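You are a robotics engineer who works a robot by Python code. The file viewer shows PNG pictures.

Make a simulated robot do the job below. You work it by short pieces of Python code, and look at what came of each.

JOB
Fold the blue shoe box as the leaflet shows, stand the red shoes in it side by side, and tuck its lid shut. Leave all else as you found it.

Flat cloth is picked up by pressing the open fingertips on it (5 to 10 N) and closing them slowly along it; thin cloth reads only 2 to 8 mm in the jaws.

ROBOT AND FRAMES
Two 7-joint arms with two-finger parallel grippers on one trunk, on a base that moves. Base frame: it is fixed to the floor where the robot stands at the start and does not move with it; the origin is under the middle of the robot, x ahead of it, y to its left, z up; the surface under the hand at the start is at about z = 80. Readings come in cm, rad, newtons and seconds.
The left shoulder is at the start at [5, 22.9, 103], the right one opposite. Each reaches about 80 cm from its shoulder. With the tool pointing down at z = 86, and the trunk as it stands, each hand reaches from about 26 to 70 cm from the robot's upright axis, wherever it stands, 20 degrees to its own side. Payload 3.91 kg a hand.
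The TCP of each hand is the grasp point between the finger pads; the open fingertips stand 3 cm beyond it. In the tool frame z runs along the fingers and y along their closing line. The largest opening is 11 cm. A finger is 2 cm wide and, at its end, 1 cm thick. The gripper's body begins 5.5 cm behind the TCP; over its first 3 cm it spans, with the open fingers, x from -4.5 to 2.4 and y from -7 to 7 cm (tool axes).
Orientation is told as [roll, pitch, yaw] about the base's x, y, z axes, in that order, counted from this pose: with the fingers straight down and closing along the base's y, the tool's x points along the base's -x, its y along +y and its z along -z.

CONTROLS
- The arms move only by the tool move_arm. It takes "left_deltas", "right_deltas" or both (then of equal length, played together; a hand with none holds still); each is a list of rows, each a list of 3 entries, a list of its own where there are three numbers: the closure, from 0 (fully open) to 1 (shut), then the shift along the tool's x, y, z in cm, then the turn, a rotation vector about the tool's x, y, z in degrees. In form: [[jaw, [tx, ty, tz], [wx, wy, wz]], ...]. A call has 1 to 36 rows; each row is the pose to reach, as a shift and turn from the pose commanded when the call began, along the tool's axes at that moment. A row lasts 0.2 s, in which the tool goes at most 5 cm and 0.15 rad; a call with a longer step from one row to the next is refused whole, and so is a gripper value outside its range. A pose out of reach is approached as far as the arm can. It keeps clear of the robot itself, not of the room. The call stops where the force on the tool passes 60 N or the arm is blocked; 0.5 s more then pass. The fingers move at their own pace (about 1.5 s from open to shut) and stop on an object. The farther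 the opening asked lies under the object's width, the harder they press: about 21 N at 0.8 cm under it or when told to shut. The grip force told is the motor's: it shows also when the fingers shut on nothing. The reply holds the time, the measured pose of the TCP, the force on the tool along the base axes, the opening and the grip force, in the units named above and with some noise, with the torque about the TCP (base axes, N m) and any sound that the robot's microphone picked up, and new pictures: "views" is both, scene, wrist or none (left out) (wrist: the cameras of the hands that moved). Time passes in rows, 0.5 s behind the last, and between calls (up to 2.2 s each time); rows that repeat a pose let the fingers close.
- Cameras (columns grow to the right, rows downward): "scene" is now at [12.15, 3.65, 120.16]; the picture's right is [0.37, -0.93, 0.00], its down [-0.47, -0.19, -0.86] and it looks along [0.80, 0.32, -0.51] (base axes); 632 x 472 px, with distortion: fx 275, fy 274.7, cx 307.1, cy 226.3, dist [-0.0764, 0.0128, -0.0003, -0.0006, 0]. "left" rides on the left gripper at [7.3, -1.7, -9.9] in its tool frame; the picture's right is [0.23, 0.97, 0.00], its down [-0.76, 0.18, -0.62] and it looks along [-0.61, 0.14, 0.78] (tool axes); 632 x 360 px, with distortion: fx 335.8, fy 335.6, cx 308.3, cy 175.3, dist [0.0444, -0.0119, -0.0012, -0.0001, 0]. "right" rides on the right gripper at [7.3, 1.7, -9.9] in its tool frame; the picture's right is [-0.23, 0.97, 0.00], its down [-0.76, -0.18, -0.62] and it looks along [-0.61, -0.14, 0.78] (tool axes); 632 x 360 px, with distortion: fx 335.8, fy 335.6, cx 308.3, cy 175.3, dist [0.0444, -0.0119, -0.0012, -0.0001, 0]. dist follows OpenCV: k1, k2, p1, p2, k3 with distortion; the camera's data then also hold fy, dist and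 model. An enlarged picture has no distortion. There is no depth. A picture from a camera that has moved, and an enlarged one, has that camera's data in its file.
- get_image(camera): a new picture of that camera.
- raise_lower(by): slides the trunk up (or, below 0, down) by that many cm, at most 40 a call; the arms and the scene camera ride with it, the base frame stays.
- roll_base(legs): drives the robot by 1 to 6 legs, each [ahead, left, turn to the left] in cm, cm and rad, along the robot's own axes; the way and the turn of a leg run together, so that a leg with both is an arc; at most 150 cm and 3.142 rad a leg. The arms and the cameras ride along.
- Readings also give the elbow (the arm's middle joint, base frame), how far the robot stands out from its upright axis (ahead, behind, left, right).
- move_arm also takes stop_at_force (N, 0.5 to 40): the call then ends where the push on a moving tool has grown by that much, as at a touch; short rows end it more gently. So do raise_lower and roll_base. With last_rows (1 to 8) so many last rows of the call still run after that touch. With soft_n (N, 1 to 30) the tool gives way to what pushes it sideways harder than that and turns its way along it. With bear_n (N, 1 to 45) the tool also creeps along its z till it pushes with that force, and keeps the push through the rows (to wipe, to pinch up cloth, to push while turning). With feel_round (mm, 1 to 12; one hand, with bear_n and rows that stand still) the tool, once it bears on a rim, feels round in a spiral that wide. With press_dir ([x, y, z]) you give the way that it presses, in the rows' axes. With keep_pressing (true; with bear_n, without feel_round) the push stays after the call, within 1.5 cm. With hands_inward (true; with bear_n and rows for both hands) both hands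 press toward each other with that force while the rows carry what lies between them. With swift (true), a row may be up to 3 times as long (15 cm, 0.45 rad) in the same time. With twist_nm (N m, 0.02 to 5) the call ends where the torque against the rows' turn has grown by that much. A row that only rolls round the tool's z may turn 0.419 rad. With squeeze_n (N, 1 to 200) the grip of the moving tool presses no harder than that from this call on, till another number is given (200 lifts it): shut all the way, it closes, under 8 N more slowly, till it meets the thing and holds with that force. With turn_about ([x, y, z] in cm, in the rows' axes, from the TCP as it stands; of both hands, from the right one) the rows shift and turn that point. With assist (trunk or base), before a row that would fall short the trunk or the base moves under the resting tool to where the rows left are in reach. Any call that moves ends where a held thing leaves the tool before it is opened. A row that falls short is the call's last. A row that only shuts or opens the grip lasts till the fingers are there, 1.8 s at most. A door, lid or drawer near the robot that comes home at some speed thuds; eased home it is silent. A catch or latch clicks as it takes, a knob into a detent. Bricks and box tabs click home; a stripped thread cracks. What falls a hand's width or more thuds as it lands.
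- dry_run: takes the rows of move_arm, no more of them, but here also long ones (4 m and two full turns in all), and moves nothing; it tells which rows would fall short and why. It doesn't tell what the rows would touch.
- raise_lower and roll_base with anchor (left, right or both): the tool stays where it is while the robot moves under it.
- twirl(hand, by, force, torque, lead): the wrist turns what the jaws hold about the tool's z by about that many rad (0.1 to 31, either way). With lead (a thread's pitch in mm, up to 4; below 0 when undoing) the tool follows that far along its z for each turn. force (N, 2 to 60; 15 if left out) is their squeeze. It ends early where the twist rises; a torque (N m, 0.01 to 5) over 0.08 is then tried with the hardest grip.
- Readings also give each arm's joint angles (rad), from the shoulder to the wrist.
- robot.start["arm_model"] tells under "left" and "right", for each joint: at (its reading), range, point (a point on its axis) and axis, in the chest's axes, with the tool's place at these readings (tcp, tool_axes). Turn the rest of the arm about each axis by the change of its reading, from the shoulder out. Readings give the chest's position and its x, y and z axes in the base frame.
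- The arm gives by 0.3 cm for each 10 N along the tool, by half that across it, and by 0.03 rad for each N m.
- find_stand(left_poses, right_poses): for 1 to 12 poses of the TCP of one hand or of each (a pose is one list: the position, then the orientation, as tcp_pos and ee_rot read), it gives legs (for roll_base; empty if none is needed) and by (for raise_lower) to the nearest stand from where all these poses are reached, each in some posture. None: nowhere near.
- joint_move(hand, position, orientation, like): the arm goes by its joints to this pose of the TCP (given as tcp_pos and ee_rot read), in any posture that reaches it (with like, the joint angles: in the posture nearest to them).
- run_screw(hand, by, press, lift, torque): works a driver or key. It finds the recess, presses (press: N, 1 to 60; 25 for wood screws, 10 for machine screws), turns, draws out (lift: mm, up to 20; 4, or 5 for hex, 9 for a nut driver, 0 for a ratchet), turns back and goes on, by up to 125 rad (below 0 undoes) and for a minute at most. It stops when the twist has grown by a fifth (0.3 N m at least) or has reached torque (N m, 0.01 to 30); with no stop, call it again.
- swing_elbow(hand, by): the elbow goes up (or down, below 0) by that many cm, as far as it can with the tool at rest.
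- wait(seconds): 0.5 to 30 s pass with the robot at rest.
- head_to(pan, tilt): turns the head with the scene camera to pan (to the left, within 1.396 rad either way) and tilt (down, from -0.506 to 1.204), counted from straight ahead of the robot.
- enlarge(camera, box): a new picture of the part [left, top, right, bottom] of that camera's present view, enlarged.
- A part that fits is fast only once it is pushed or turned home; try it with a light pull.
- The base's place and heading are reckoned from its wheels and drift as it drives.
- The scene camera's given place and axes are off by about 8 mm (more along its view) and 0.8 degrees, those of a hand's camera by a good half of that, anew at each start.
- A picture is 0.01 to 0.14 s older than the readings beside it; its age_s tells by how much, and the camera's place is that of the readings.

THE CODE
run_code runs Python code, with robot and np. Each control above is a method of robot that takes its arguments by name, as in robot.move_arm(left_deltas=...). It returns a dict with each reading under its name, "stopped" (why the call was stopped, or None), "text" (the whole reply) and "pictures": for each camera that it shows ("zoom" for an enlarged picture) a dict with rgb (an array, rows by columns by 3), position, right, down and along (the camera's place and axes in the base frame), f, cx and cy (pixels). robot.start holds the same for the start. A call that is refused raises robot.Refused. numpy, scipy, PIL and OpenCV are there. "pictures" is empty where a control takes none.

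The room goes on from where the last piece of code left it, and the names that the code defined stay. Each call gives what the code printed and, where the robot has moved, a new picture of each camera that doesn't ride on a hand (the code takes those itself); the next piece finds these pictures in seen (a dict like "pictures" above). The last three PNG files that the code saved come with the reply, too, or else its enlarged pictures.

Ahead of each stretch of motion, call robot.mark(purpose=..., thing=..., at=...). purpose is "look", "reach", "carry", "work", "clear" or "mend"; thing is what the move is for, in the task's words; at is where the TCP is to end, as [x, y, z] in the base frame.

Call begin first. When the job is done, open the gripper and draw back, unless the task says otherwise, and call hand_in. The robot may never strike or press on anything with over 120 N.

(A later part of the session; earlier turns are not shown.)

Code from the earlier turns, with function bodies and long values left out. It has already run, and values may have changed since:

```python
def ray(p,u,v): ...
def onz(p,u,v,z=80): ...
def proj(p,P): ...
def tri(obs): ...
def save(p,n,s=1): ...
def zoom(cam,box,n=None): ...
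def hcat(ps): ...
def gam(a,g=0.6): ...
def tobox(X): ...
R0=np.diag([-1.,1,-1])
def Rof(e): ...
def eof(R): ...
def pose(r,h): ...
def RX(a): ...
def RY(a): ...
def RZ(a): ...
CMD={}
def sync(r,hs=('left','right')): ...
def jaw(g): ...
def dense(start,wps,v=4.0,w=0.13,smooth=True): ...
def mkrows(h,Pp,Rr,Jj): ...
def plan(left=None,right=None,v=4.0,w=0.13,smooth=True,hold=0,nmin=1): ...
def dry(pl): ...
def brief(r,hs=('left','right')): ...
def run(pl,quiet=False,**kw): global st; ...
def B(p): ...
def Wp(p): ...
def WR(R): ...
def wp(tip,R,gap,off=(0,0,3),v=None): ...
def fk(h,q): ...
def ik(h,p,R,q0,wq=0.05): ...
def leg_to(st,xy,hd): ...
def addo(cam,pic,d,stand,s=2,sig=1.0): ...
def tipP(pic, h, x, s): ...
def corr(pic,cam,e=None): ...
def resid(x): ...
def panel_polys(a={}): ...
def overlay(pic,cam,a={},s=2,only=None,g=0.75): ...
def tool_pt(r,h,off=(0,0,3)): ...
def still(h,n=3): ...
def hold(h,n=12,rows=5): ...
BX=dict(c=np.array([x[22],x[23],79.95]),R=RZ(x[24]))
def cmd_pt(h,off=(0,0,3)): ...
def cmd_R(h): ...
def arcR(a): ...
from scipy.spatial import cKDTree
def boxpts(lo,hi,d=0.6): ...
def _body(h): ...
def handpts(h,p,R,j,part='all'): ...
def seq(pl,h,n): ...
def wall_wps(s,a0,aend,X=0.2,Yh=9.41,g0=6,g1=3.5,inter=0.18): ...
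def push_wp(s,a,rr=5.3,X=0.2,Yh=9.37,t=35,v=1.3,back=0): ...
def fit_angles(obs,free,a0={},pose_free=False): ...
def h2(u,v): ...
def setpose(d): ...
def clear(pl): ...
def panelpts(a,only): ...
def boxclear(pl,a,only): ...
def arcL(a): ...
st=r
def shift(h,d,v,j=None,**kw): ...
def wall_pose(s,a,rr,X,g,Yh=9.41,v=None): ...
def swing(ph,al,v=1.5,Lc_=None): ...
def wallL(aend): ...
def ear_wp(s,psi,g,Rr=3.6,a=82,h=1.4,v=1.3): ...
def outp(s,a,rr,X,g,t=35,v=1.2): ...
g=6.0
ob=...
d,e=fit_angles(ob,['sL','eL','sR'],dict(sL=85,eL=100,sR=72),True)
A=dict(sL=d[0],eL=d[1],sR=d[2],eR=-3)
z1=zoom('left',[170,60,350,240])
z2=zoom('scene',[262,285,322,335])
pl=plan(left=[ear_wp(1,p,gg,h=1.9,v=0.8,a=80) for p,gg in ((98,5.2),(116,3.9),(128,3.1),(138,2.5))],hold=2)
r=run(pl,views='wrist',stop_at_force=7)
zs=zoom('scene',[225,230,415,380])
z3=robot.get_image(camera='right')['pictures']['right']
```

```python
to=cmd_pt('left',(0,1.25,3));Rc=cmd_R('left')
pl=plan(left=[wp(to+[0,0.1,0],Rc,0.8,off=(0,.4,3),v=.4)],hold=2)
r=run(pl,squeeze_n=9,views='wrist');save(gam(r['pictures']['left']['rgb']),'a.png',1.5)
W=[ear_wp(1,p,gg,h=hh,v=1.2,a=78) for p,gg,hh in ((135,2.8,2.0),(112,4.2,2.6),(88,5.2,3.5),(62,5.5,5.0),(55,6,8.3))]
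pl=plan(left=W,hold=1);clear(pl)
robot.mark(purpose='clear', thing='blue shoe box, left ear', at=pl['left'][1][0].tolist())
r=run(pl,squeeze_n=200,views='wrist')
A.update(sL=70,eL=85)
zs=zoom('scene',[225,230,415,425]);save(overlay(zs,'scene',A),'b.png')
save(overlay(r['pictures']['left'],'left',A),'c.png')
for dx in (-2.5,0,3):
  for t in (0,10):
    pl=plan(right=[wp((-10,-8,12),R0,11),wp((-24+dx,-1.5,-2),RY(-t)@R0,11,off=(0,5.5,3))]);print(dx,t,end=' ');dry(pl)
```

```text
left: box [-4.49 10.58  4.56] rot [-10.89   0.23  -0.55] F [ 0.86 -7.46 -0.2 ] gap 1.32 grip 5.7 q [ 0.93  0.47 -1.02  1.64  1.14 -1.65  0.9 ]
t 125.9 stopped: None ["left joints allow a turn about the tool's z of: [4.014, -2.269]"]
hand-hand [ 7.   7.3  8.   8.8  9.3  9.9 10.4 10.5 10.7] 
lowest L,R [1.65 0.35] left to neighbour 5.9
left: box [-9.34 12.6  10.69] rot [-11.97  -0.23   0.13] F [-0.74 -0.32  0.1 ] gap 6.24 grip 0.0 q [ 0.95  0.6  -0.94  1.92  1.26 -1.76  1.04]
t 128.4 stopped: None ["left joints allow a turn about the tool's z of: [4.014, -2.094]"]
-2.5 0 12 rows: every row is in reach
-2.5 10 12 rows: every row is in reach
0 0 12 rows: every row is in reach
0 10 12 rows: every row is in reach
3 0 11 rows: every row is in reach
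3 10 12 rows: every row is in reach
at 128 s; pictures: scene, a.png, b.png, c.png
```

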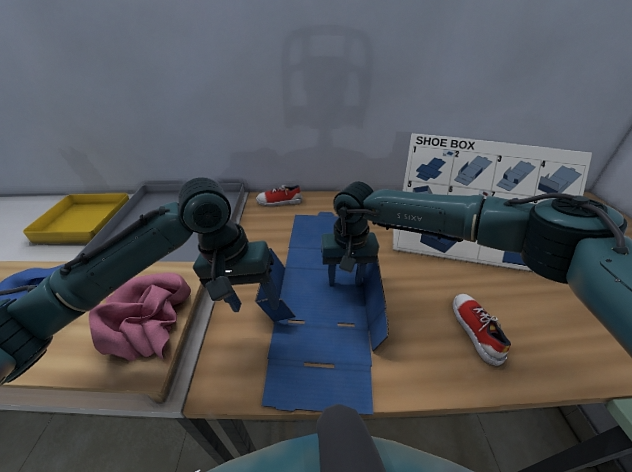

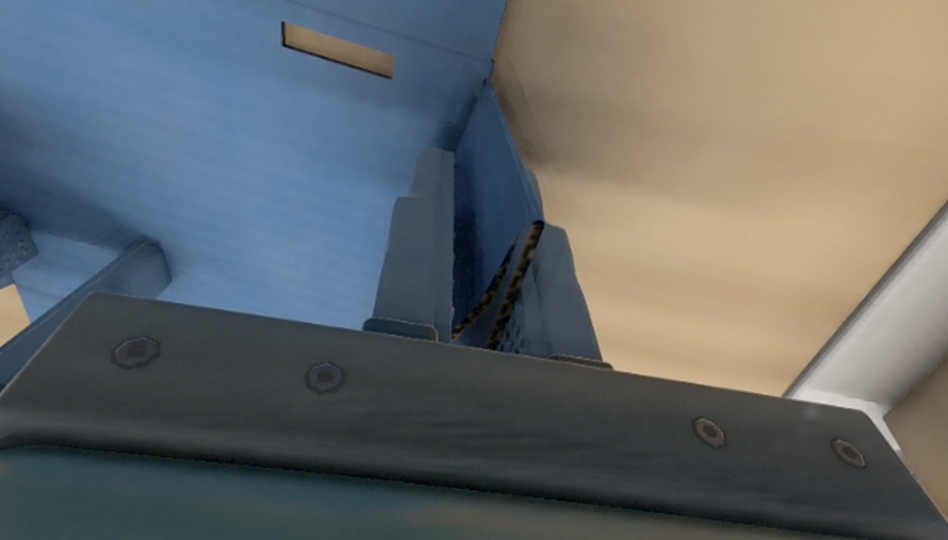

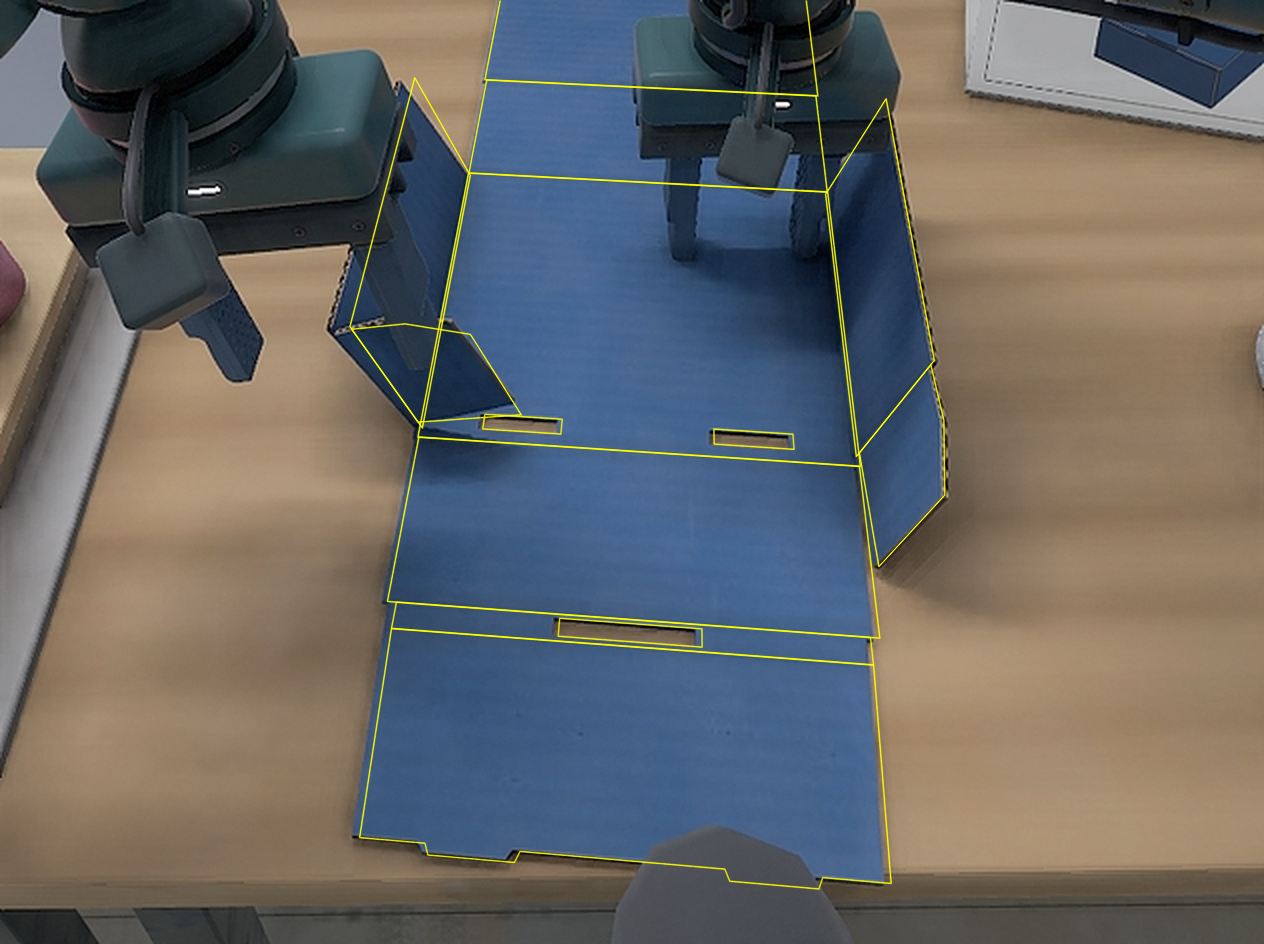

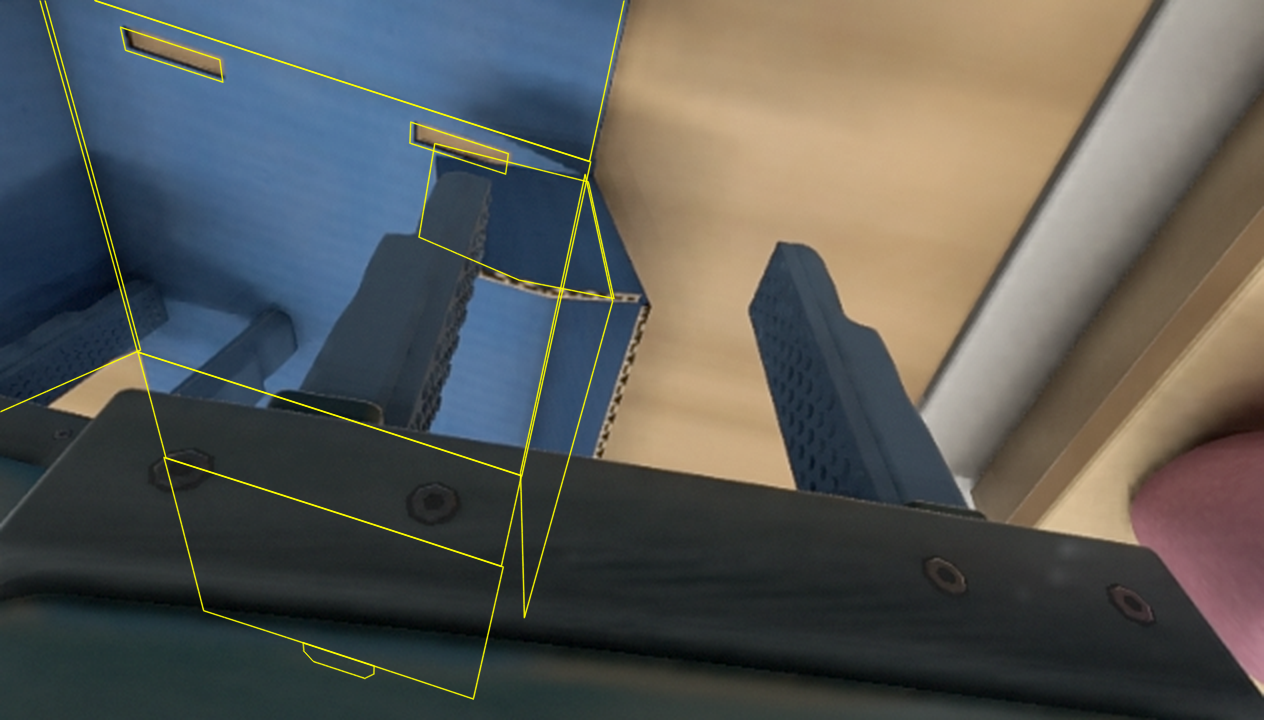

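```python
ob=[(zs,'scene',k,i,h2(*uv)) for k,i,uv in [('f',2,(384,601)),('f',1,(876,637)),('i',10,(353,835)),('i',1,(886,882)),('slotR',1,(792,433)),('tslot',3,(555,618)),('sL',2,(401,84)),('sL',3,(332,328)),('eL',1,(515,404))]]
d,e=fit_angles(ob,['sL','eL'],dict(sL=65,eL=85),True);print(d,e);setpose(d[2:]);A.update(sL=d[0],eL=d[1])
RLH=RZ(-180)@R0
pl=plan(left=[wp((-6,13,11),RX(-6)@RZ(-45)@R0,8),wp((-2,13,11.5),RZ(-110)@R0,11),wp((2.5,11.5,11),RZ(-179)@R0,11)],w=0.14,hold=0);clear(pl);boxclear(pl,A,['sL','eL']);dry(pl)
robot.mark(purpose='reach', thing='blue shoe box, hold its floor at the back', at=pl['left'][1][0].tolist())
r=run(pl)
sync(r,('right',));tr_=cmd_pt('right');D=np.array([-3.0,-0.3,0])
pl=plan(right=[wp(tr_+D,cmd_R('right'),5)],v=0.6)
robot.mark(purpose='carry', thing='blue shoe box, slide its front flap over the table edge', at=pl['right'][1][0].tolist())
r=run(pl,bear_n=12,press_dir=(CMD['right'][1].T@[0,0,-1.]).tolist());print(tool_pt(r,'right')-tr_)
BX['c']=Wp(D*0.9)
zs=zoom('scene',[225,230,415,435]);save(overlay(zs,'scene',A),'b.png')
```

```text
[64.4  87.03  0.01  0.09 -0.15] 2.028858013449643
box at [70.9   9.32 79.95] -16.66584741470148
hand-hand [10.6 10.6 10.7 11.  11.3 11.4 11.4 11.4 11.1 10.6 10.   9.6  9.2  8.9  8.4  7.6  6.8  6.2  5.6  5.2  4.9  4.8  4.4] 
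lowest L,R [7.95 0.35] left to neighbour 6.1
left to ['sL', 'eL'] [2.1 2.6 3.1 3.6 3.9 4.  4.1 4.2 4.3 4.4 4.5 4.7 4.8 4.8 5.  5.2 5.5 5.9 6.2 6.3 6.4 6.4 6.3]
23 rows: every row is in reach
left: box [ 2.71 11.6  13.7 ] rot [  -0.17   -0.34 -179.18] F [-0.21  0.35 -0.2 ] gap 10.95 grip 0.1 q [ 1.41  0.36 -1.34  1.3   1.38 -1.7  -2.28]
t 133.4 stopped: None ["left joints allow a turn about the tool's z of: [0.698, -5.411]"]
right: box [ 1.04 -5.36  3.37] rot [ 0.06 -0.46  6.81] F [ 3.81  1.56 10.8 ] gap 4.99 grip 0.1 q [ 1.45  0.34 -1.75  1.36 -1.64  1.33 -2.15]
t 135.0 stopped: None ["right joints allow a turn about the tool's z of: [5.236, -0.698]"]
[-2.94 -0.41  0.07]
at 135 s; pictures: scene, b.png
```

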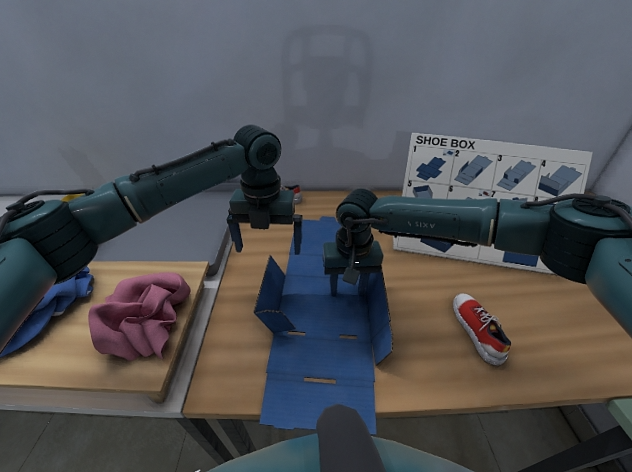

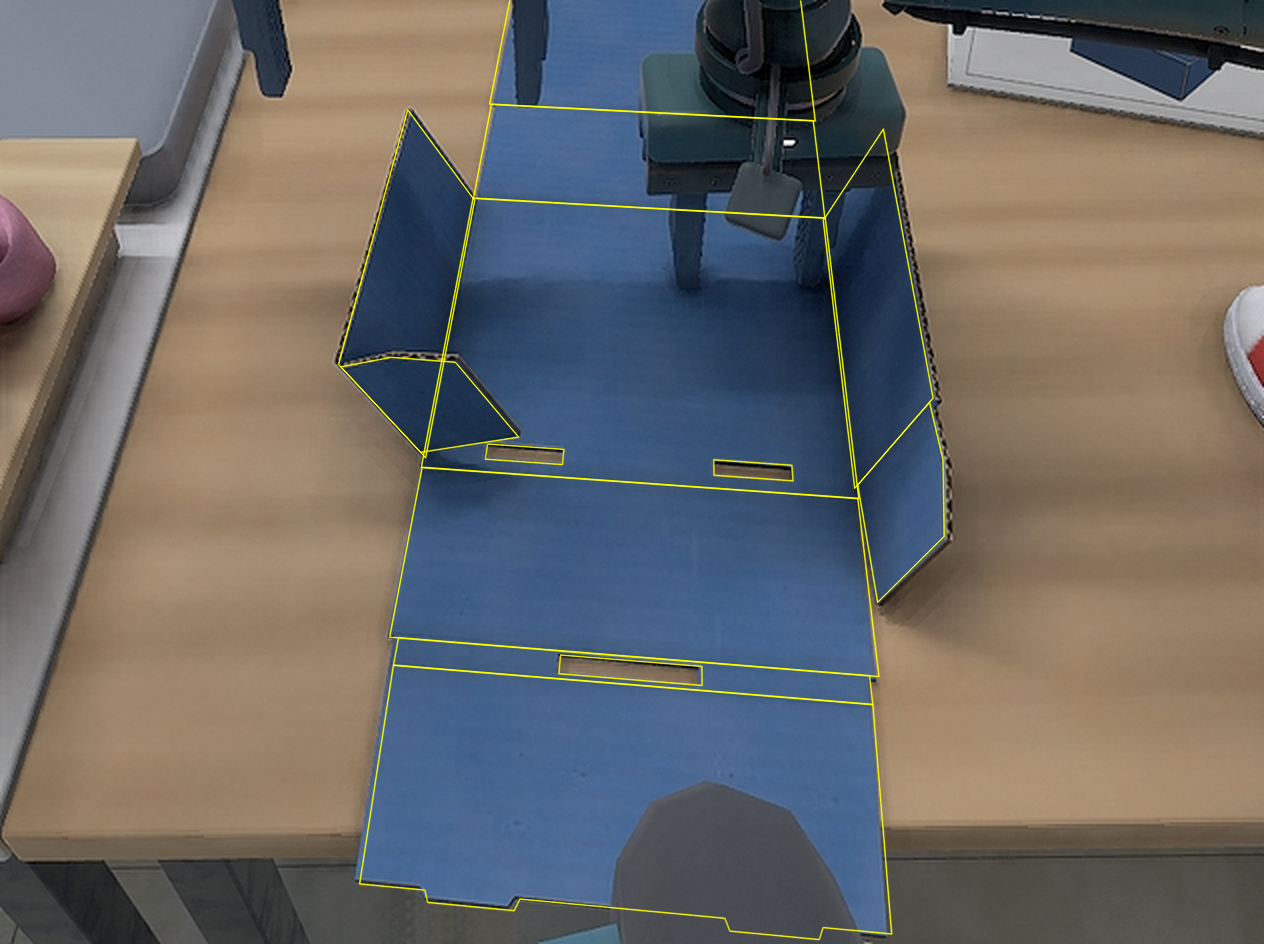

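```python
Sx=corr(seen['scene'],'scene')
toe=onz(Sx,460,296,82.5);heel=onz(Sx,502,361,81.5);print('shoe toe,heel',toe,heel,B(toe),B(heel))
u_=(toe-heel)[:2];u_/=np.linalg.norm(u_);Rs_=RZ(np.degrees(np.arctan2(u_[1],u_[0])));cs_=(toe+heel)/2;cs_[2]=79.95
SHOE1=boxpts((-8,-3,0),(8,3,6.3),.7)@Rs_.T+cs_
def shoeclear(pl,h='right'):
    T=cKDTree(SHOE1);print('to shoe',np.round([T.query(handpts(h,*s))[0].min() for s in seq(pl,h,0)],1))
RLH=RX(2.2)@RZ(-180)@R0;OFH=(0,5.5,3)   # tool +y now points to the box's -Y: the inner finger
g=2.5
pl=plan(left=[wp((5.5,4.5,10.5),RLH,11,off=OFH),wp((5.8,2.1,7.5),RLH,11,off=OFH),wp((5.8,2.1,1.1),RLH,11,off=OFH)],
        right=[wp((3,-5.2,5),RZ(5)@R0,4.5),wp((0,-8,9.5),RX(6)@R0,3.5),wp((-7,-13,9.5),RX(14)@R0,g),wp((-10.6,-14.2,6),RX(18)@R0,g,off=(0,g/2+.6,3)),wp((-10.8,-12.8,2.2),RX(18)@R0,g,off=(0,g/2+.6,3))],v=2.8,hold=1)
clear(pl);boxclear(pl,A,['sL','eL','sR','eR']);shoeclear(pl);dry(pl)
```

```text
shoe toe,heel [ 62.24 -18.46  82.5 ] [ 48.22 -17.73  81.5 ] [  2.37 -28.83   2.55] [-11.27 -32.14   1.55]
hand-hand [ 3.1  2.4  3.2  4.7  7.1 10.2 13.4 16.1 18.3 18.6 17.7] 
lowest L,R [1.06 0.93] left to neighbour 7.9
left to ['sL', 'eL', 'sR', 'eR'] [5.7 5.  4.  2.8 1.6 0.8 0.6 0.6 0.6 0.5 0.5]
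right to ['sL', 'eL', 'sR', 'eR'] [1.7 2.4 2.2 2.3 2.2 2.5 2.8 2.4 2.2 2.5 1.5]
to shoe [16.2 16.6 16.1 15.1 14.1 13.2 12.3 11.   8.5  6.6  6.3]
12 rows: every row is in reach
at 135 s; pictures: scene
```

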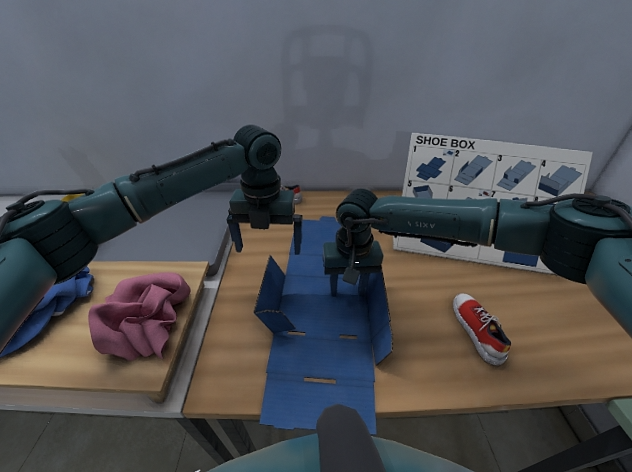

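```python
pl=plan(left=[wp((5.5,5.8,10.7),RZ(-179.5)@R0,11,off=OFH,v=0.3),wp((5.8,2.5,8),RLH,11,off=OFH),wp((5.8,2.4,1.1),RLH,11,off=OFH)],
        right=[wp((3,-5.2,5),RZ(5)@R0,4.5),wp((0,-8,9.5),RX(6)@R0,3.5),wp((-7,-13,9.5),RX(14)@R0,g),wp((-10.6,-14.2,6),RX(18)@R0,g,off=(0,g/2+.6,3)),wp((-10.8,-12.8,2.2),RX(18)@R0,g,off=(0,g/2+.6,3))],v=2.5,hold=1,nmin=14)
clear(pl)
robot.mark(purpose='reach', thing='blue shoe box, right ear', at=pl['right'][1][0].tolist())
r=run(pl)
robot.mark(purpose='work', thing='blue shoe box, hold its floor down', at=wp((5.8,2.4,0.3),RLH,11,off=OFH)[0].tolist())
r=run(plan(left=[wp((5.8,2.4,-0.1),RLH,11,off=OFH)],v=0.3),stop_at_force=3)
r=hold('left',18,6);print(tool_pt(r,'left',OFH),tool_pt(r,'left',(0,-5.5,3)),BX['R'].T@np.array(r['left_moment']))
zs=zoom('scene',[225,230,445,435]);save(overlay(zs,'scene',A),'b.png')
save(overlay(robot.get_image(camera='right')['pictures']['right'],'right',A),'a.png')
pl=plan(right=[ear_wp(-1,p,gg,h=hh,v=1.0,a=72) for p,gg,hh in ((-25,2.5,2.4),(0,2.8,2.1),(25,3.5,1.8),(50,4.3,1.6),(75,5.2,1.5),(98,5.2,1.5),(116,4.2,1.5),(128,3.3,1.5),(138,2.6,1.6))],hold=2);clear(pl);dry(pl)
```

```text
hand-hand [ 4.3  4.4  4.9  6.3  7.6  8.3  9.4 11.2 13.5 15.7 17.8 18.9 18.6 17.9] 
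lowest L,R [1.06 0.93] left to neighbour 6.9
left: box [5.87 7.87 3.88] rot [  -2.01   -0.17 -179.7 ] F [-0.37  0.2  -0.1 ] gap 10.95 grip 0.0 q [ 1.28  0.21 -1.44  1.14  1.27 -1.54 -2.29]
right: box [-11.02 -15.61   3.92] rot [17.65  0.23 -0.06] F [0.57 0.17 0.7 ] gap 2.56 grip 0.1 q [ 1.33  1.03 -1.72  2.15 -1.75  1.06 -1.96]
t 139.0 stopped: None ["left joints allow a turn about the tool's z of: [0.698, -5.934]", "right joints allow a turn about the tool's z of: [4.887, -1.047]"]
left: box [5.9  7.9  3.54] rot [  -2.01   -0.17 -179.7 ] F [-0.02  0.41  1.4 ] gap 10.94 grip 0.1 q [ 1.28  0.21 -1.44  1.13  1.26 -1.54 -2.29]
t 140.2 stopped: stopped in row 3 (left hand): the force on the tool changed by as much as was asked; the commanded pose now lies on the row's line, as far along as the tool got ["left joints allow a turn about the tool's z of: [0.698, -5.934]", "stopped in row 3 (left hand): the force on the tool changed by as much as was asked; the commanded pose now lies on the row's line, as far along as the tool got"]
left: box [5.91 7.75 3.41] rot [ -0.69   0.29 179.62] F [-2.01  3.57 18.2 ] gap 10.86 grip 0.0 q [ 1.27  0.22 -1.43  1.14  1.26 -1.52 -2.31]
t 141.5 stopped: None ["left joints allow a turn about the tool's z of: [0.698, -5.934]"]
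[5.89 2.29 0.34] [ 5.96 13.28  0.48] [-0.89  0.11 -0.04]
hand-hand [17.3 16.8 16.4 15.7 14.8 13.9 13.  12.3 11.5 10.8 10.2] 
lowest L,R [0.33 0.51] left to neighbour 8.0
13 rows: every row is in reach
at 142 s; pictures: scene, b.png, a.png
```

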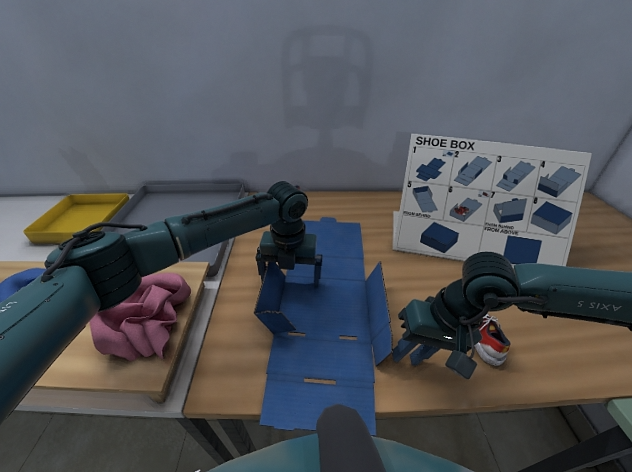

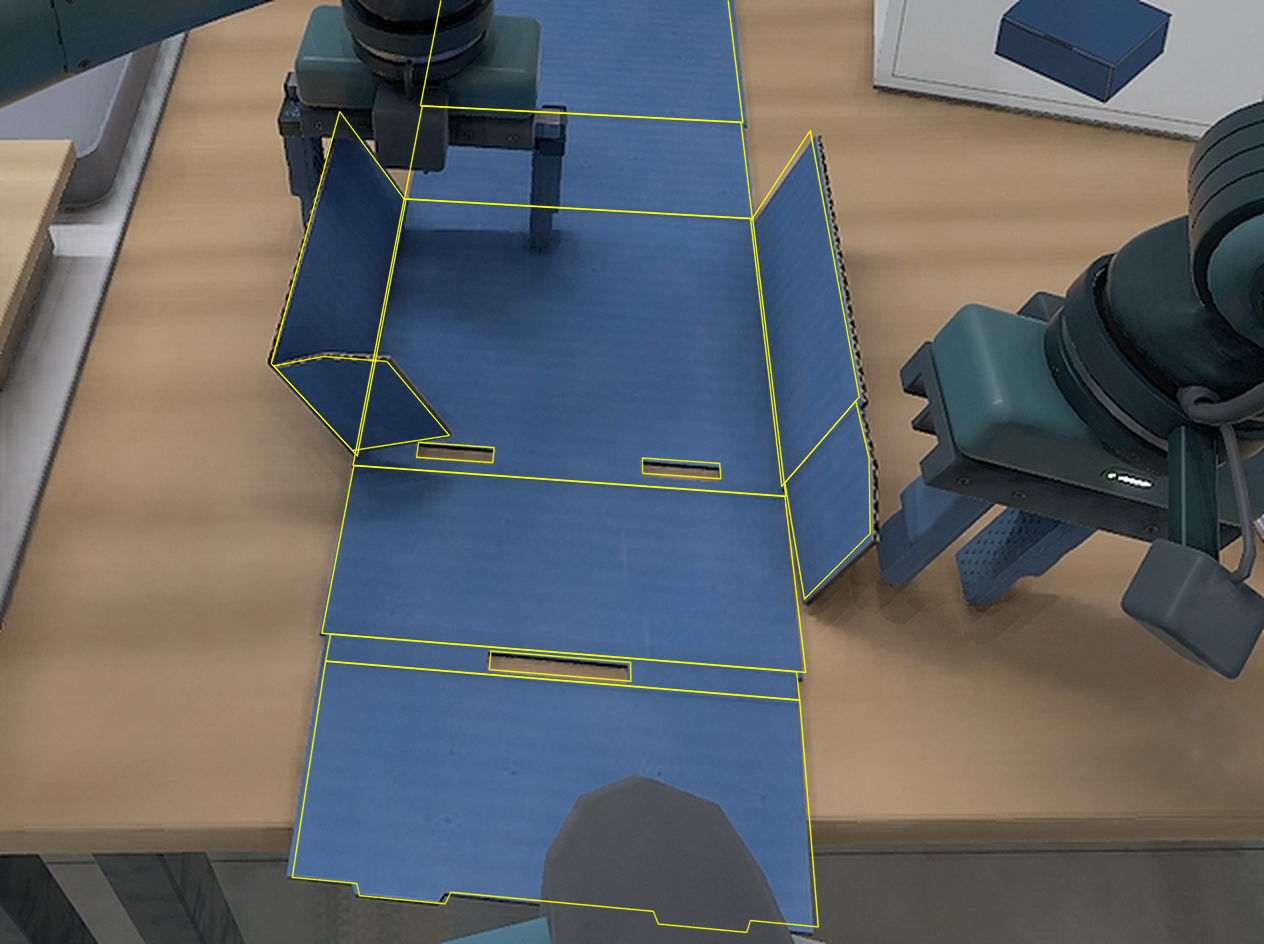

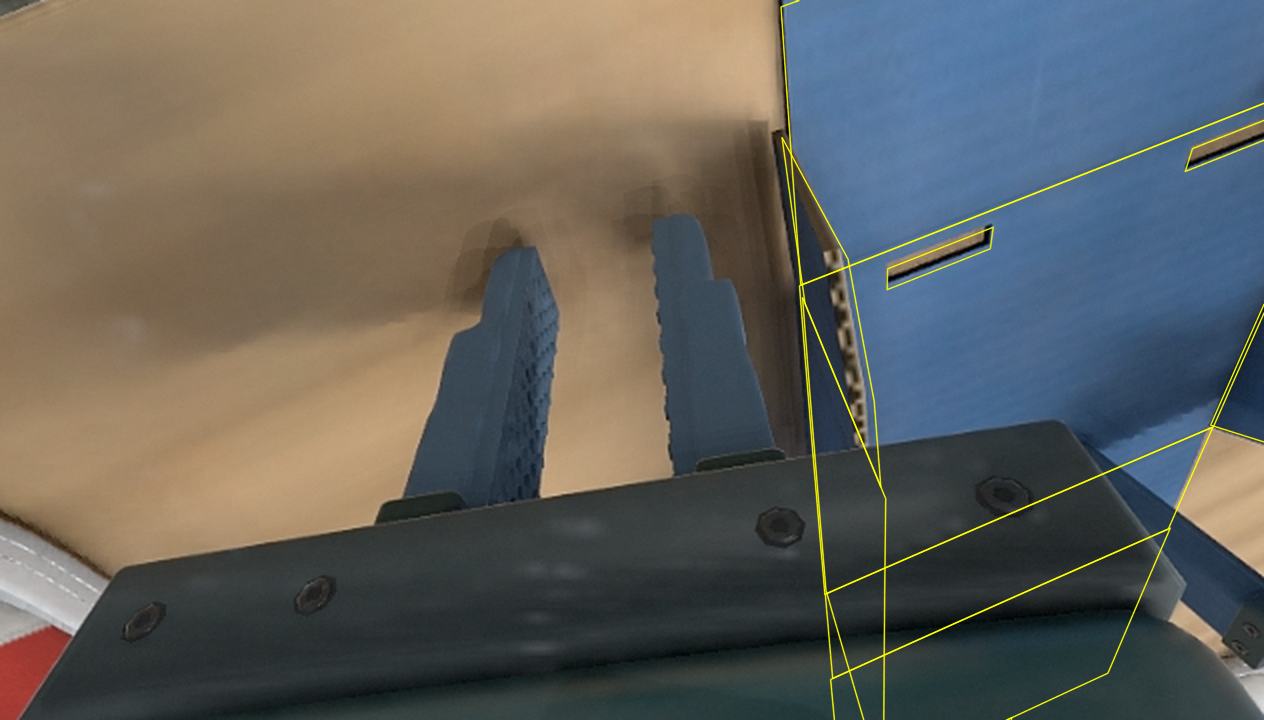

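```python
robot.mark(purpose='work', thing='blue shoe box, fold and crease the right ear', at=pl['right'][1][0].tolist())
r=run(pl,views='wrist',stop_at_force=6);brief(r,('left',))
A2=dict(A);A2.update(sR=70,eR=155)
zs=zoom('scene',[225,230,445,435]);save(overlay(zs,'scene',A2),'b.png')
save(overlay(r['pictures']['right'],'right',A2),'a.png')
```

```text
right: box [ -9.61 -10.87   4.04] rot [17.59  0.17  0.11] F [-0.68 -0.52  0.3 ] gap 5.1 grip 0.2 q [ 1.33  0.85 -1.69  2.06 -1.76  1.09 -1.86]
t 144.7 stopped: stopped in row 7 (right hand): the force on the tool changed by as much as was asked; the commanded pose now lies on the row's line, as far along as the tool got ["right joints allow a turn about the tool's z of: [4.887, -1.047]", "stopped in row 7 (right hand): the force on the tool changed by as much as was asked; the commanded pose now lies on the row's line, as far along as the tool got"]
left: box [5.93 7.76 3.41] rot [ -0.69   0.29 179.5 ] F [-1.69  2.52 17.3 ] gap 10.87 grip 0.1 q [ 1.27  0.22 -1.43  1.14  1.26 -1.52 -2.31]
t 144.7 stopped: stopped in row 7 (right hand): the force on the tool changed by as much as was asked; the commanded pose now lies on the row's line, as far along as the tool got ["right joints allow a turn about the tool's z of: [4.887, -1.047]", "stopped in row 7 (right hand): the force on the tool changed by as much as was asked; the commanded pose now lies on the row's line, as far along as the tool got"]
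at 145 s; pictures: scene, b.png, a.png
```

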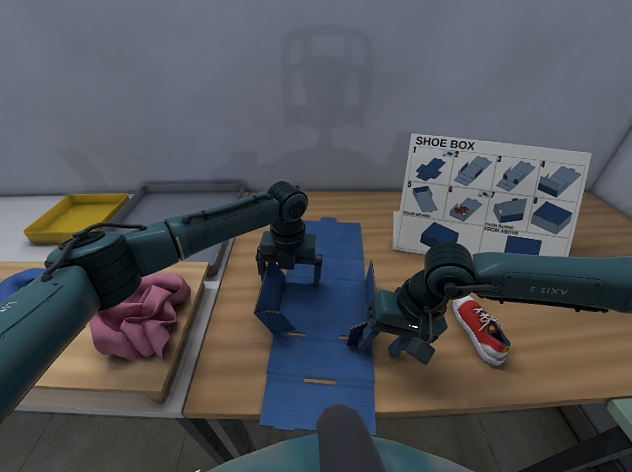

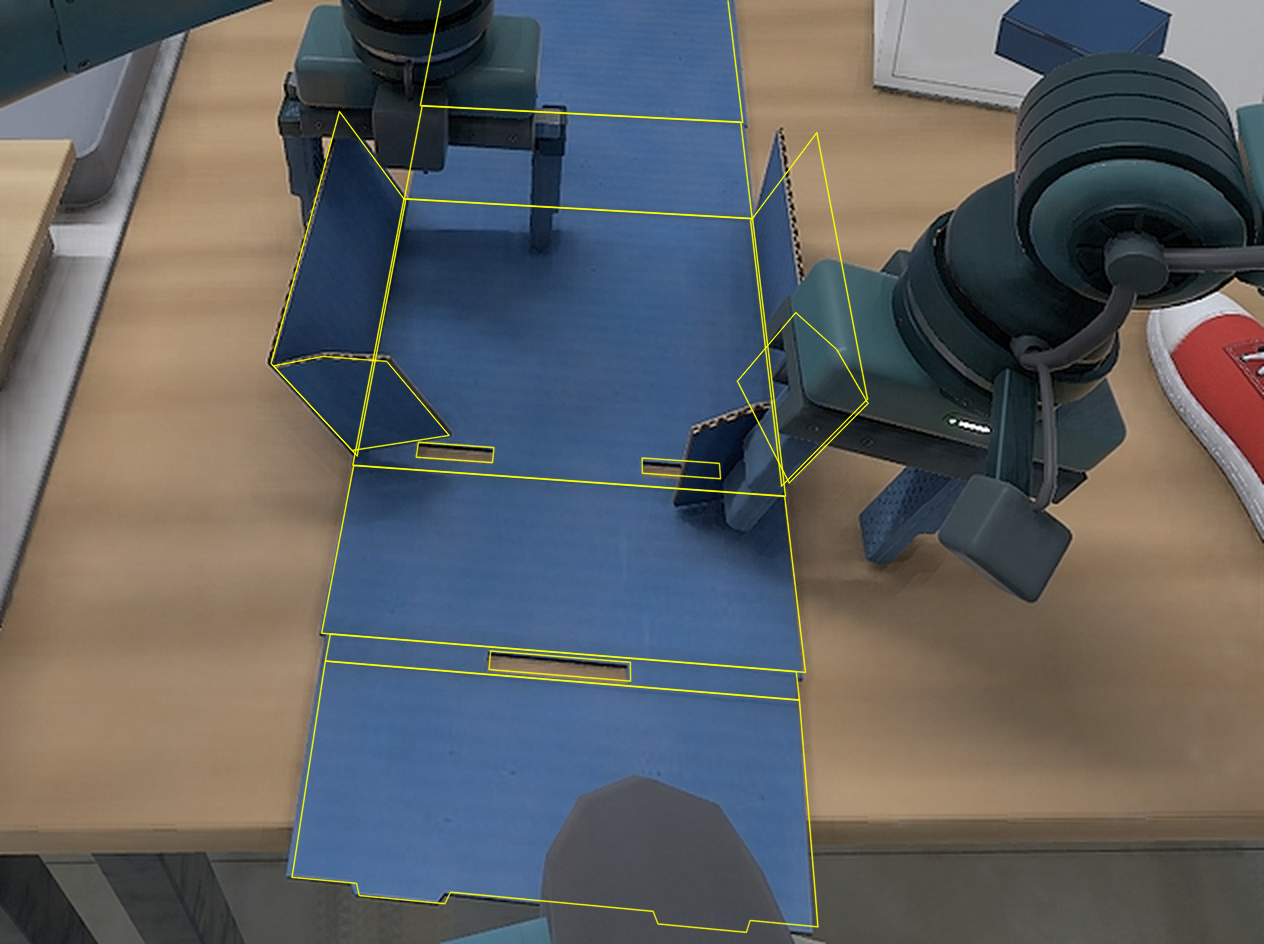

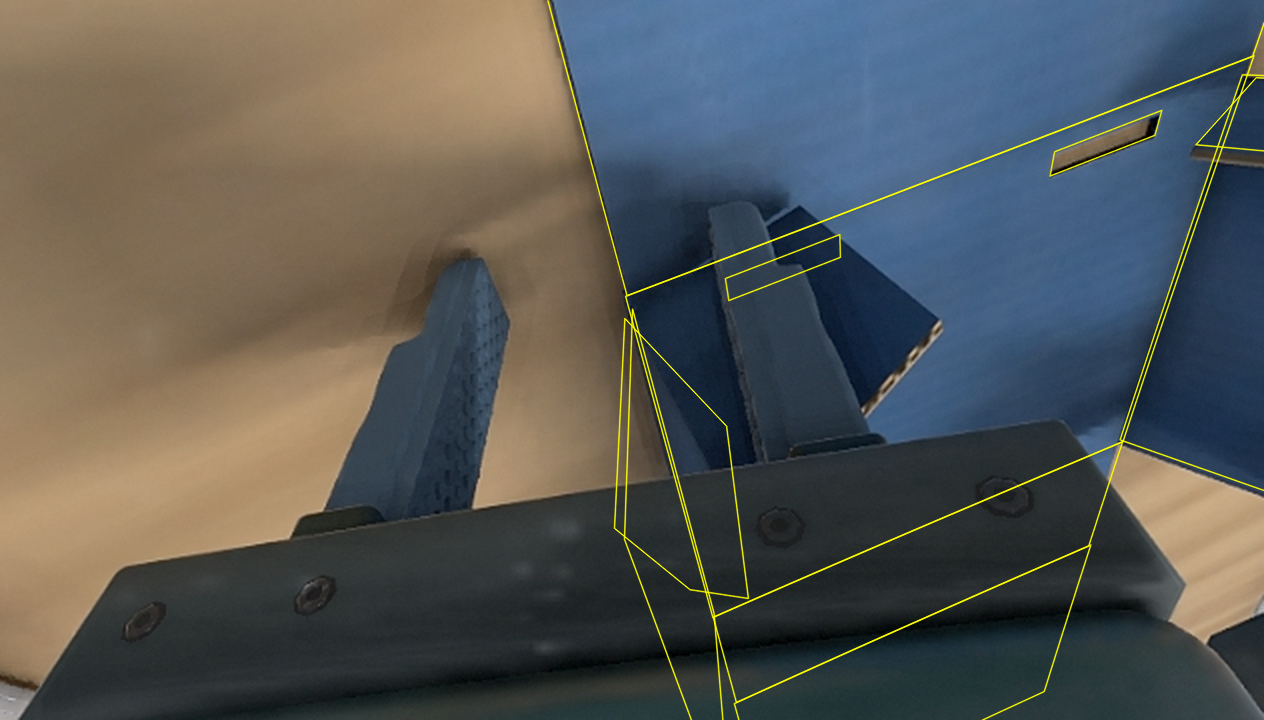

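```python
pl=plan(right=[ear_wp(-1,p,gg,h=hh,v=1.0,a=73) for p,gg,hh in ((62,5.1,2.0),(80,5.2,1.9),(98,5.2,1.8),(116,4.2,1.8),(128,3.3,1.8),(138,2.6,1.9))],hold=1);clear(pl)
r=run(pl,views='wrist',stop_at_force=7);brief(r,('left',))
if not r['stopped']:
    to=cmd_pt('right',(0,-1.3,3));Rc=cmd_R('right')
    r=run(plan(right=[wp(to+[0,0.1,0],Rc,1.0,off=(0,-.5,3),v=.4)],hold=2),squeeze_n=7,views='wrist')
zs=zoom('scene',[225,230,445,435]);save(overlay(zs,'scene',A2),'b.png')
save(overlay(r['pictures']['right'],'right',A2),'a.png')
```

```text
hand-hand [14.  13.7 12.9 12.1 11.4 10.7 10.2] 
lowest L,R [0.33 0.91] left to neighbour 8.0
right: box [ -4.61 -10.52   4.7 ] rot [17.02  0.06  0.11] F [-0.8  -0.13  1.1 ] gap 2.61 grip 0.1 q [ 1.35  0.78 -1.65  1.88 -1.67  1.12 -1.99]
t 148.2 stopped: None ["right joints allow a turn about the tool's z of: [5.061, -1.047]"]
left: box [5.96 7.73 3.39] rot [ -0.57   0.23 179.67] F [-1.03  3.45 18.3 ] gap 10.87 grip 0.0 q [ 1.26  0.22 -1.43  1.13  1.26 -1.51 -2.31]
t 148.2 stopped: None ["right joints allow a turn about the tool's z of: [5.061, -1.047]"]
right: box [ -4.7  -10.72   4.52] rot [17.7  -0.11  0.11] F [-0.56  2.23  0.7 ] gap 0.9 grip 2.3 q [ 1.34  0.8  -1.65  1.89 -1.67  1.11 -2.  ]
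t 150.4 stopped: stopped in row 4 (right hand): the held thing left the tool; the commanded pose is now the measured one ["right joints allow a turn about the tool's z of: [5.061, -0.873]", 'stopped in row 4 (right hand): the held thing left the tool; the commanded pose is now the measured one']
at 150 s; pictures: scene, b.png, a.png
```

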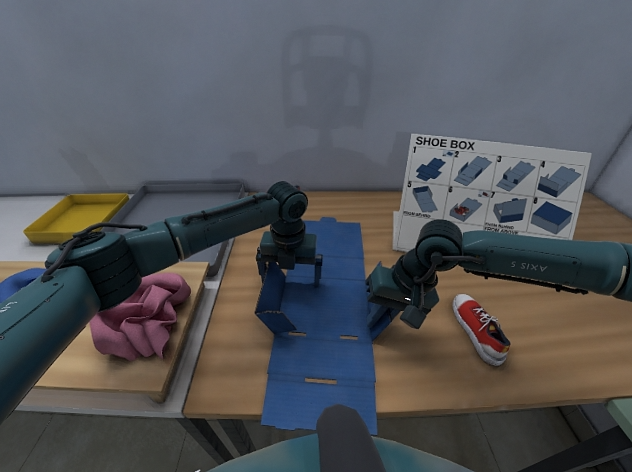

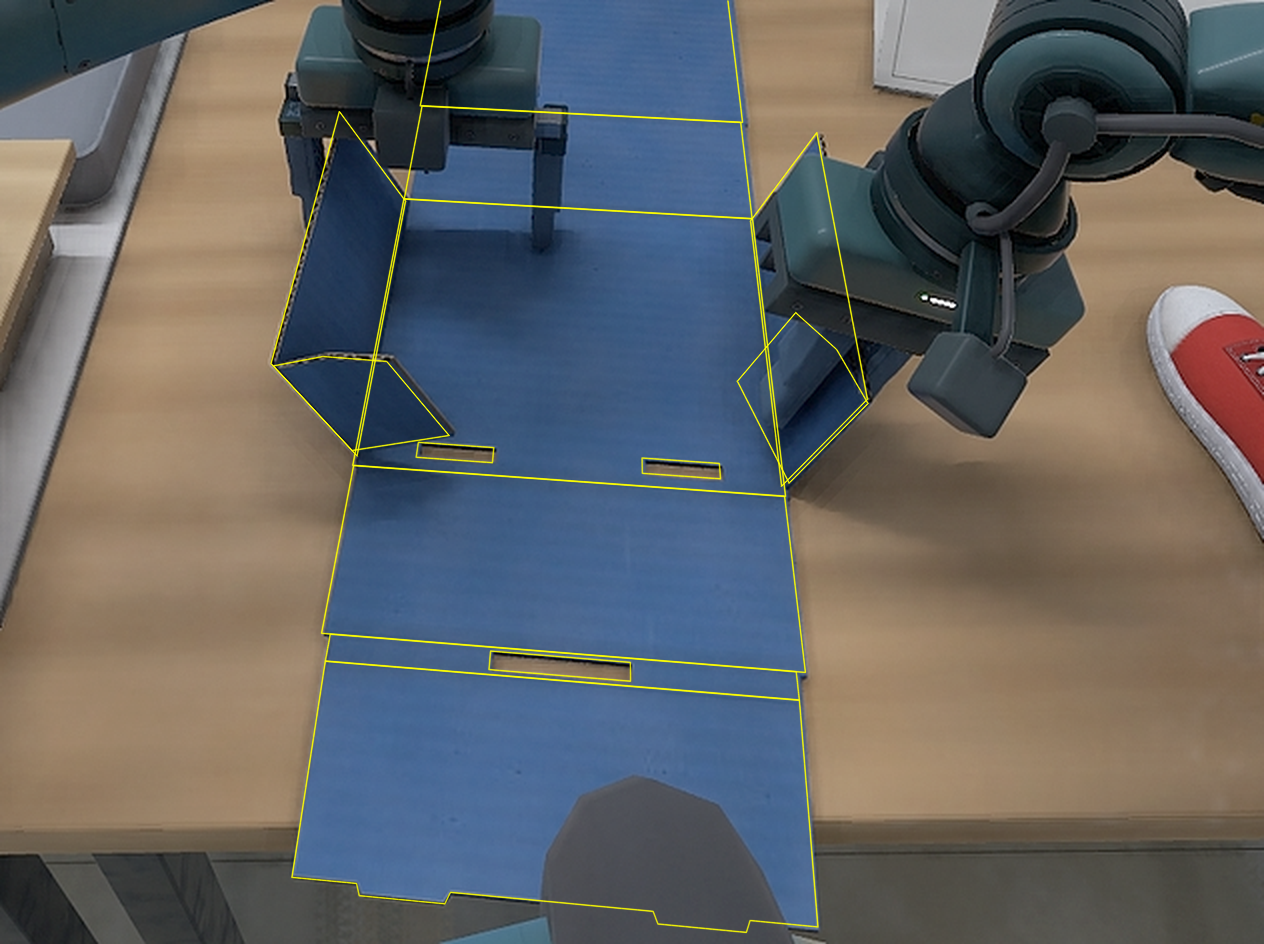

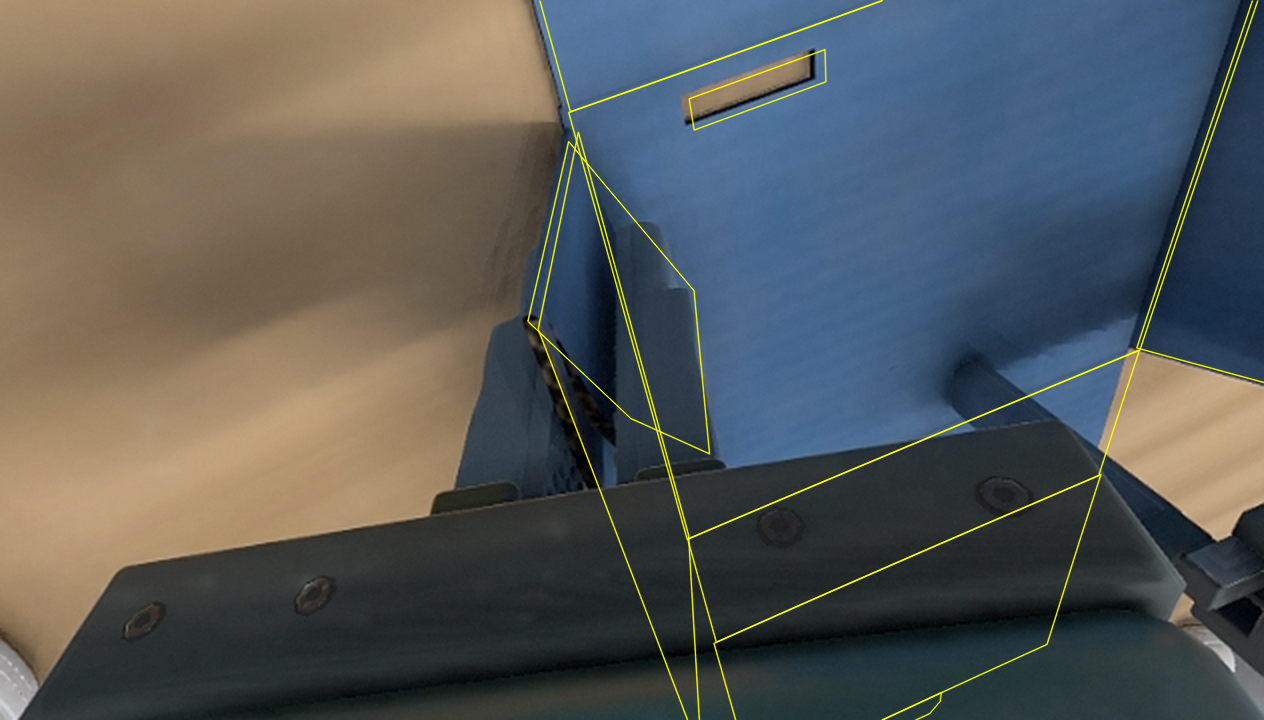

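```python
from scipy.optimize import minimize
def link_pts(q):
    f,t,i=q;P0=np.array([-7.87,.11]);d=lambda a:np.array([-np.cos(a),np.sin(a)])
    P1=P0+7.13*d(f);P2=P1+1.0*d(f+t);P3=P2+6.94*d(f+t+i);P4=P2+7.27*d(f+t+i);return [P0,P1,P2,P3,P4]
def contacts(q,tip,tilt,ears):
    """list of (key, gap, body index, point, normal on the card, partner velocity flag)"""
    Pp=link_pts(q);out=[];ang=np.cumsum(q)
    ex=np.array([np.cos(tilt),np.sin(tilt)]);ez=np.array([-np.sin(tilt),np.cos(tilt)])
    for s in (1,-1):
        cpt=tip+s*ex
        for b in range(3):
            a0=Pp[b];L=np.linalg.norm(Pp[b+1]-a0);u=(Pp[b+1]-a0)/L;n=np.array([u[1],-u[0]]) # inner side
            sx=(cpt-a0)@u;dn=-(cpt-a0)@n-.11
            if -.05<sx<L+.05 and -0.6<dn<0.5: out.append((('c',s,b),dn,b,sx,n,1))
    for v,b in ((3,2),(2,1),(1,0)):
        w_=Pp[v]-tip;x_,z_=w_@ex,w_@ez
        if 0.05<z_<8.5 and 0.3<x_<1.6: out.append((('f',v),x_-1.05,b,np.linalg.norm(Pp[v]-Pp[b]),ex,1))
    for v,b in ((1,0),(2,1),(4,2)):
        fl=0.33 if Pp[v][0]>-7.87 else .11
        if Pp[v][1]<.6 and not(v==4 and -7.2<Pp[v][0]<-6.65): out.append((('t',v),Pp[v][1]-(.22 if v==4 and Pp[v][0]>-7.87 else .11),b,np.linalg.norm(Pp[v]-Pp[b]),np.array([0,1.]),0))
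    if ears:
        E=np.array([-7.33,7.0])
        for b in (1,2):
            a0=Pp[b];L=np.linalg.norm(Pp[b+1]-a0);u=(Pp[b+1]-a0)/L;n=np.array([u[1],-u[0]]);sx=(E-a0)@u;dn=(E-a0)@n-.11
            if -.05<sx<L and -.4<dn<.5: out.append((('e',b),dn,b,sx,-n,0))
    return out
def mat_pt(q,b,s):
    Pp=link_pts(q);u=Pp[b+1]-Pp[b];return Pp[b]+u/np.linalg.norm(u)*s
def simfront(path,mu=0.9,k=17.,kt=1.0,step=0.12,q=None,mx=None,verbose=True):
    q=np.zeros(3) if q is None else q.copy();mx=np.zeros(3) if mx is None else mx.copy();K=k*np.array([1,kt,1]);kc=150.;N={};log=[]
    path=np.array(path,float);prev=path[0]
    for W_ in path[1:]:
        n=max(1,int(np.linalg.norm(W_[:2]-prev[:2])/step));a=prev.copy()
        for j in range(1,n+1):
            cur=a+(W_-a)*j/n;tl=np.radians(cur[2]);dv=cur[:2]-prev[:2];q0=q.copy()
            C=contacts(q0,prev[:2],np.radians(prev[2]),True);P0s=[mat_pt(q0,c_[2],c_[3]) for c_ in C]
            for it in range(3):
                def E(x):
                    r_=np.where(x>mx,0,0.5*mx);e=np.where(x>mx,0.25*K*x**2-0.125*K*mx**2,0.5*K*(x-r_)**2).sum()+0.5*1.0*((x-q0)**2).sum()+0.5*25*max(0,x[0]-np.pi/2-.03)**2
                    for c_,p0 in zip(C,P0s):
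                        dp=mat_pt(x,c_[2],c_[3])-p0-(dv if c_[5] else 0);gp=c_[1]+dp@c_[4];e+=0.5*kc*min(gp,0)**2
                        e+=(mu if c_[5] else .45)*N.get(c_[0],0)*np.sqrt((dp@[c_[4][1],-c_[4][0]])**2+1e-4)
                    return e
                q=minimize(E,q,method='BFGS',options=dict(gtol=1e-3,maxiter=25)).x
                N={c_[0]:0.5*N.get(c_[0],0)+0.5*kc*max(0,-(c_[1]+(mat_pt(q,c_[2],c_[3])-p0-(dv if c_[5] else 0))@c_[4])) for c_,p0 in zip(C,P0s)}
            mx=np.maximum(mx,q);prev=cur
        if verbose: print(W_,'f,t,i',np.degrees(q).round(0),'end',link_pts(q)[3].round(1),{k_:(round(v,1),round([c_[3] for c_ in C if c_[0]==k_][0],1)) for k_,v in N.items() if v>.05})
    return q,mx
import time;t_=time.time()
path=[(-24.1,-2,0),(-23.85,-1.5,0),(-23.3,1.5,0),(-21.6,3.8,0),(-19,5.3,0),(-16,6.5,0),(-13,7.6,0),(-10,8.8,0),(-7.5,9.4,0),(-5,9.2,0),(-3.2,8.2,0),(-2.4,7,0),(-2.3,5.5,0),(-3,3.8,0),(-4.2,2.4,0),(-5.2,1.7,0),(-5.8,1.5,0)]
simfront(path,step=.2);print(time.time()-t_)
```

```text
[-23.85  -1.5    0.  ] f,t,i [-0.  0.  4.] end [-22.9   0.6] {('f', 3): (np.float64(15.2), np.float64(6.9)), ('t', 1): (np.float64(0.8), np.float64(7.1)), ('t', 2): (np.float64(0.3), np.float64(1.0))}
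[-23.3   1.5   0. ] f,t,i [ 3.  8. 13.] end [-22.3   3.6] {('f', 3): (np.float64(0.7), np.float64(6.9))}
[-21.6   3.8   0. ] f,t,i [ 3. 23. 22.] end [-20.6   6. ] {('f', 3): (np.float64(1.1), np.float64(6.9))}
[-19.    5.3   0. ] f,t,i [ 3. 35. 34.] end [-18.    7.6] {('f', 3): (np.float64(1.0), np.float64(6.9))}
[-16.    6.5   0. ] f,t,i [13. 44. 40.] end [-14.6   9.4] {('c', 1, 2): (np.float64(1.4), np.float64(4.0))}
[-13.    7.6   0. ] f,t,i [28. 53. 46.] end [-10.1   9.9] {('c', 1, 2): (np.float64(1.8), np.float64(3.9))}
[-10.    8.8   0. ] f,t,i [51. 52. 44.] end [-6.4 10.4] {('c', 1, 2): (np.float64(1.6), np.float64(3.9))}
[-7.5  9.4  0. ] f,t,i [69. 47. 39.] end [-3.7 10.6] {('c', 1, 2): (np.float64(1.2), np.float64(3.9))}
[-5.   9.2  0. ] f,t,i [84. 44. 36.] end [-1.3  9.8] {('c', 1, 2): (np.float64(1.0), np.float64(4.1))}
[-3.2  8.2  0. ] f,t,i [90. 48. 40.] end [-0.2  8.2] {('c', 1, 2): (np.float64(1.0), np.float64(4.8))}
[-2.4  7.   0. ] f,t,i [95. 56. 43.] end [0.4 5.9] {('c', -1, 2): (np.float64(2.0), np.float64(3.0))}
[-2.3  5.5  0. ] f,t,i [96. 71. 49.] end [-0.5  3.3] {('c', -1, 2): (np.float64(2.4), np.float64(3.1))}
[-3.   3.8  0. ] f,t,i [84. 74. 68.] end [-2.9  2.5] {('c', -1, 2): (np.float64(2.2), np.float64(5.3)), ('e', 2): (np.float64(1.5), np.float64(0.8))}
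[-4.2  2.4  0. ] f,t,i [86. 86. 76.] end [-4.7  1. ] {('c', -1, 2): (np.float64(2.3), np.float64(5.4)), ('e', 2): (np.float64(1.5), np.float64(0.4))}
[-5.2  1.7  0. ] f,t,i [87. 88. 85.] end [-6.   0.5] {('c', -1, 2): (np.float64(6.1), np.float64(5.6)), ('t', 4): (np.float64(5.7), np.float64(7.3)), ('e', 2): (np.float64(3.0), np.float64(0.3))}
[-5.8  1.5  0. ] f,t,i [87. 85. 94.] end [-6.8  0.5] {('c', -1, 2): (np.float64(11.3), np.float64(5.8)), ('t', 4): (np.float64(13.6), np.float64(7.3)), ('e', 2): (np.float64(4.2), np.float64(0.4))}
9.355241298675537
at 150 s; pictures: none, as the robot has not moved
```

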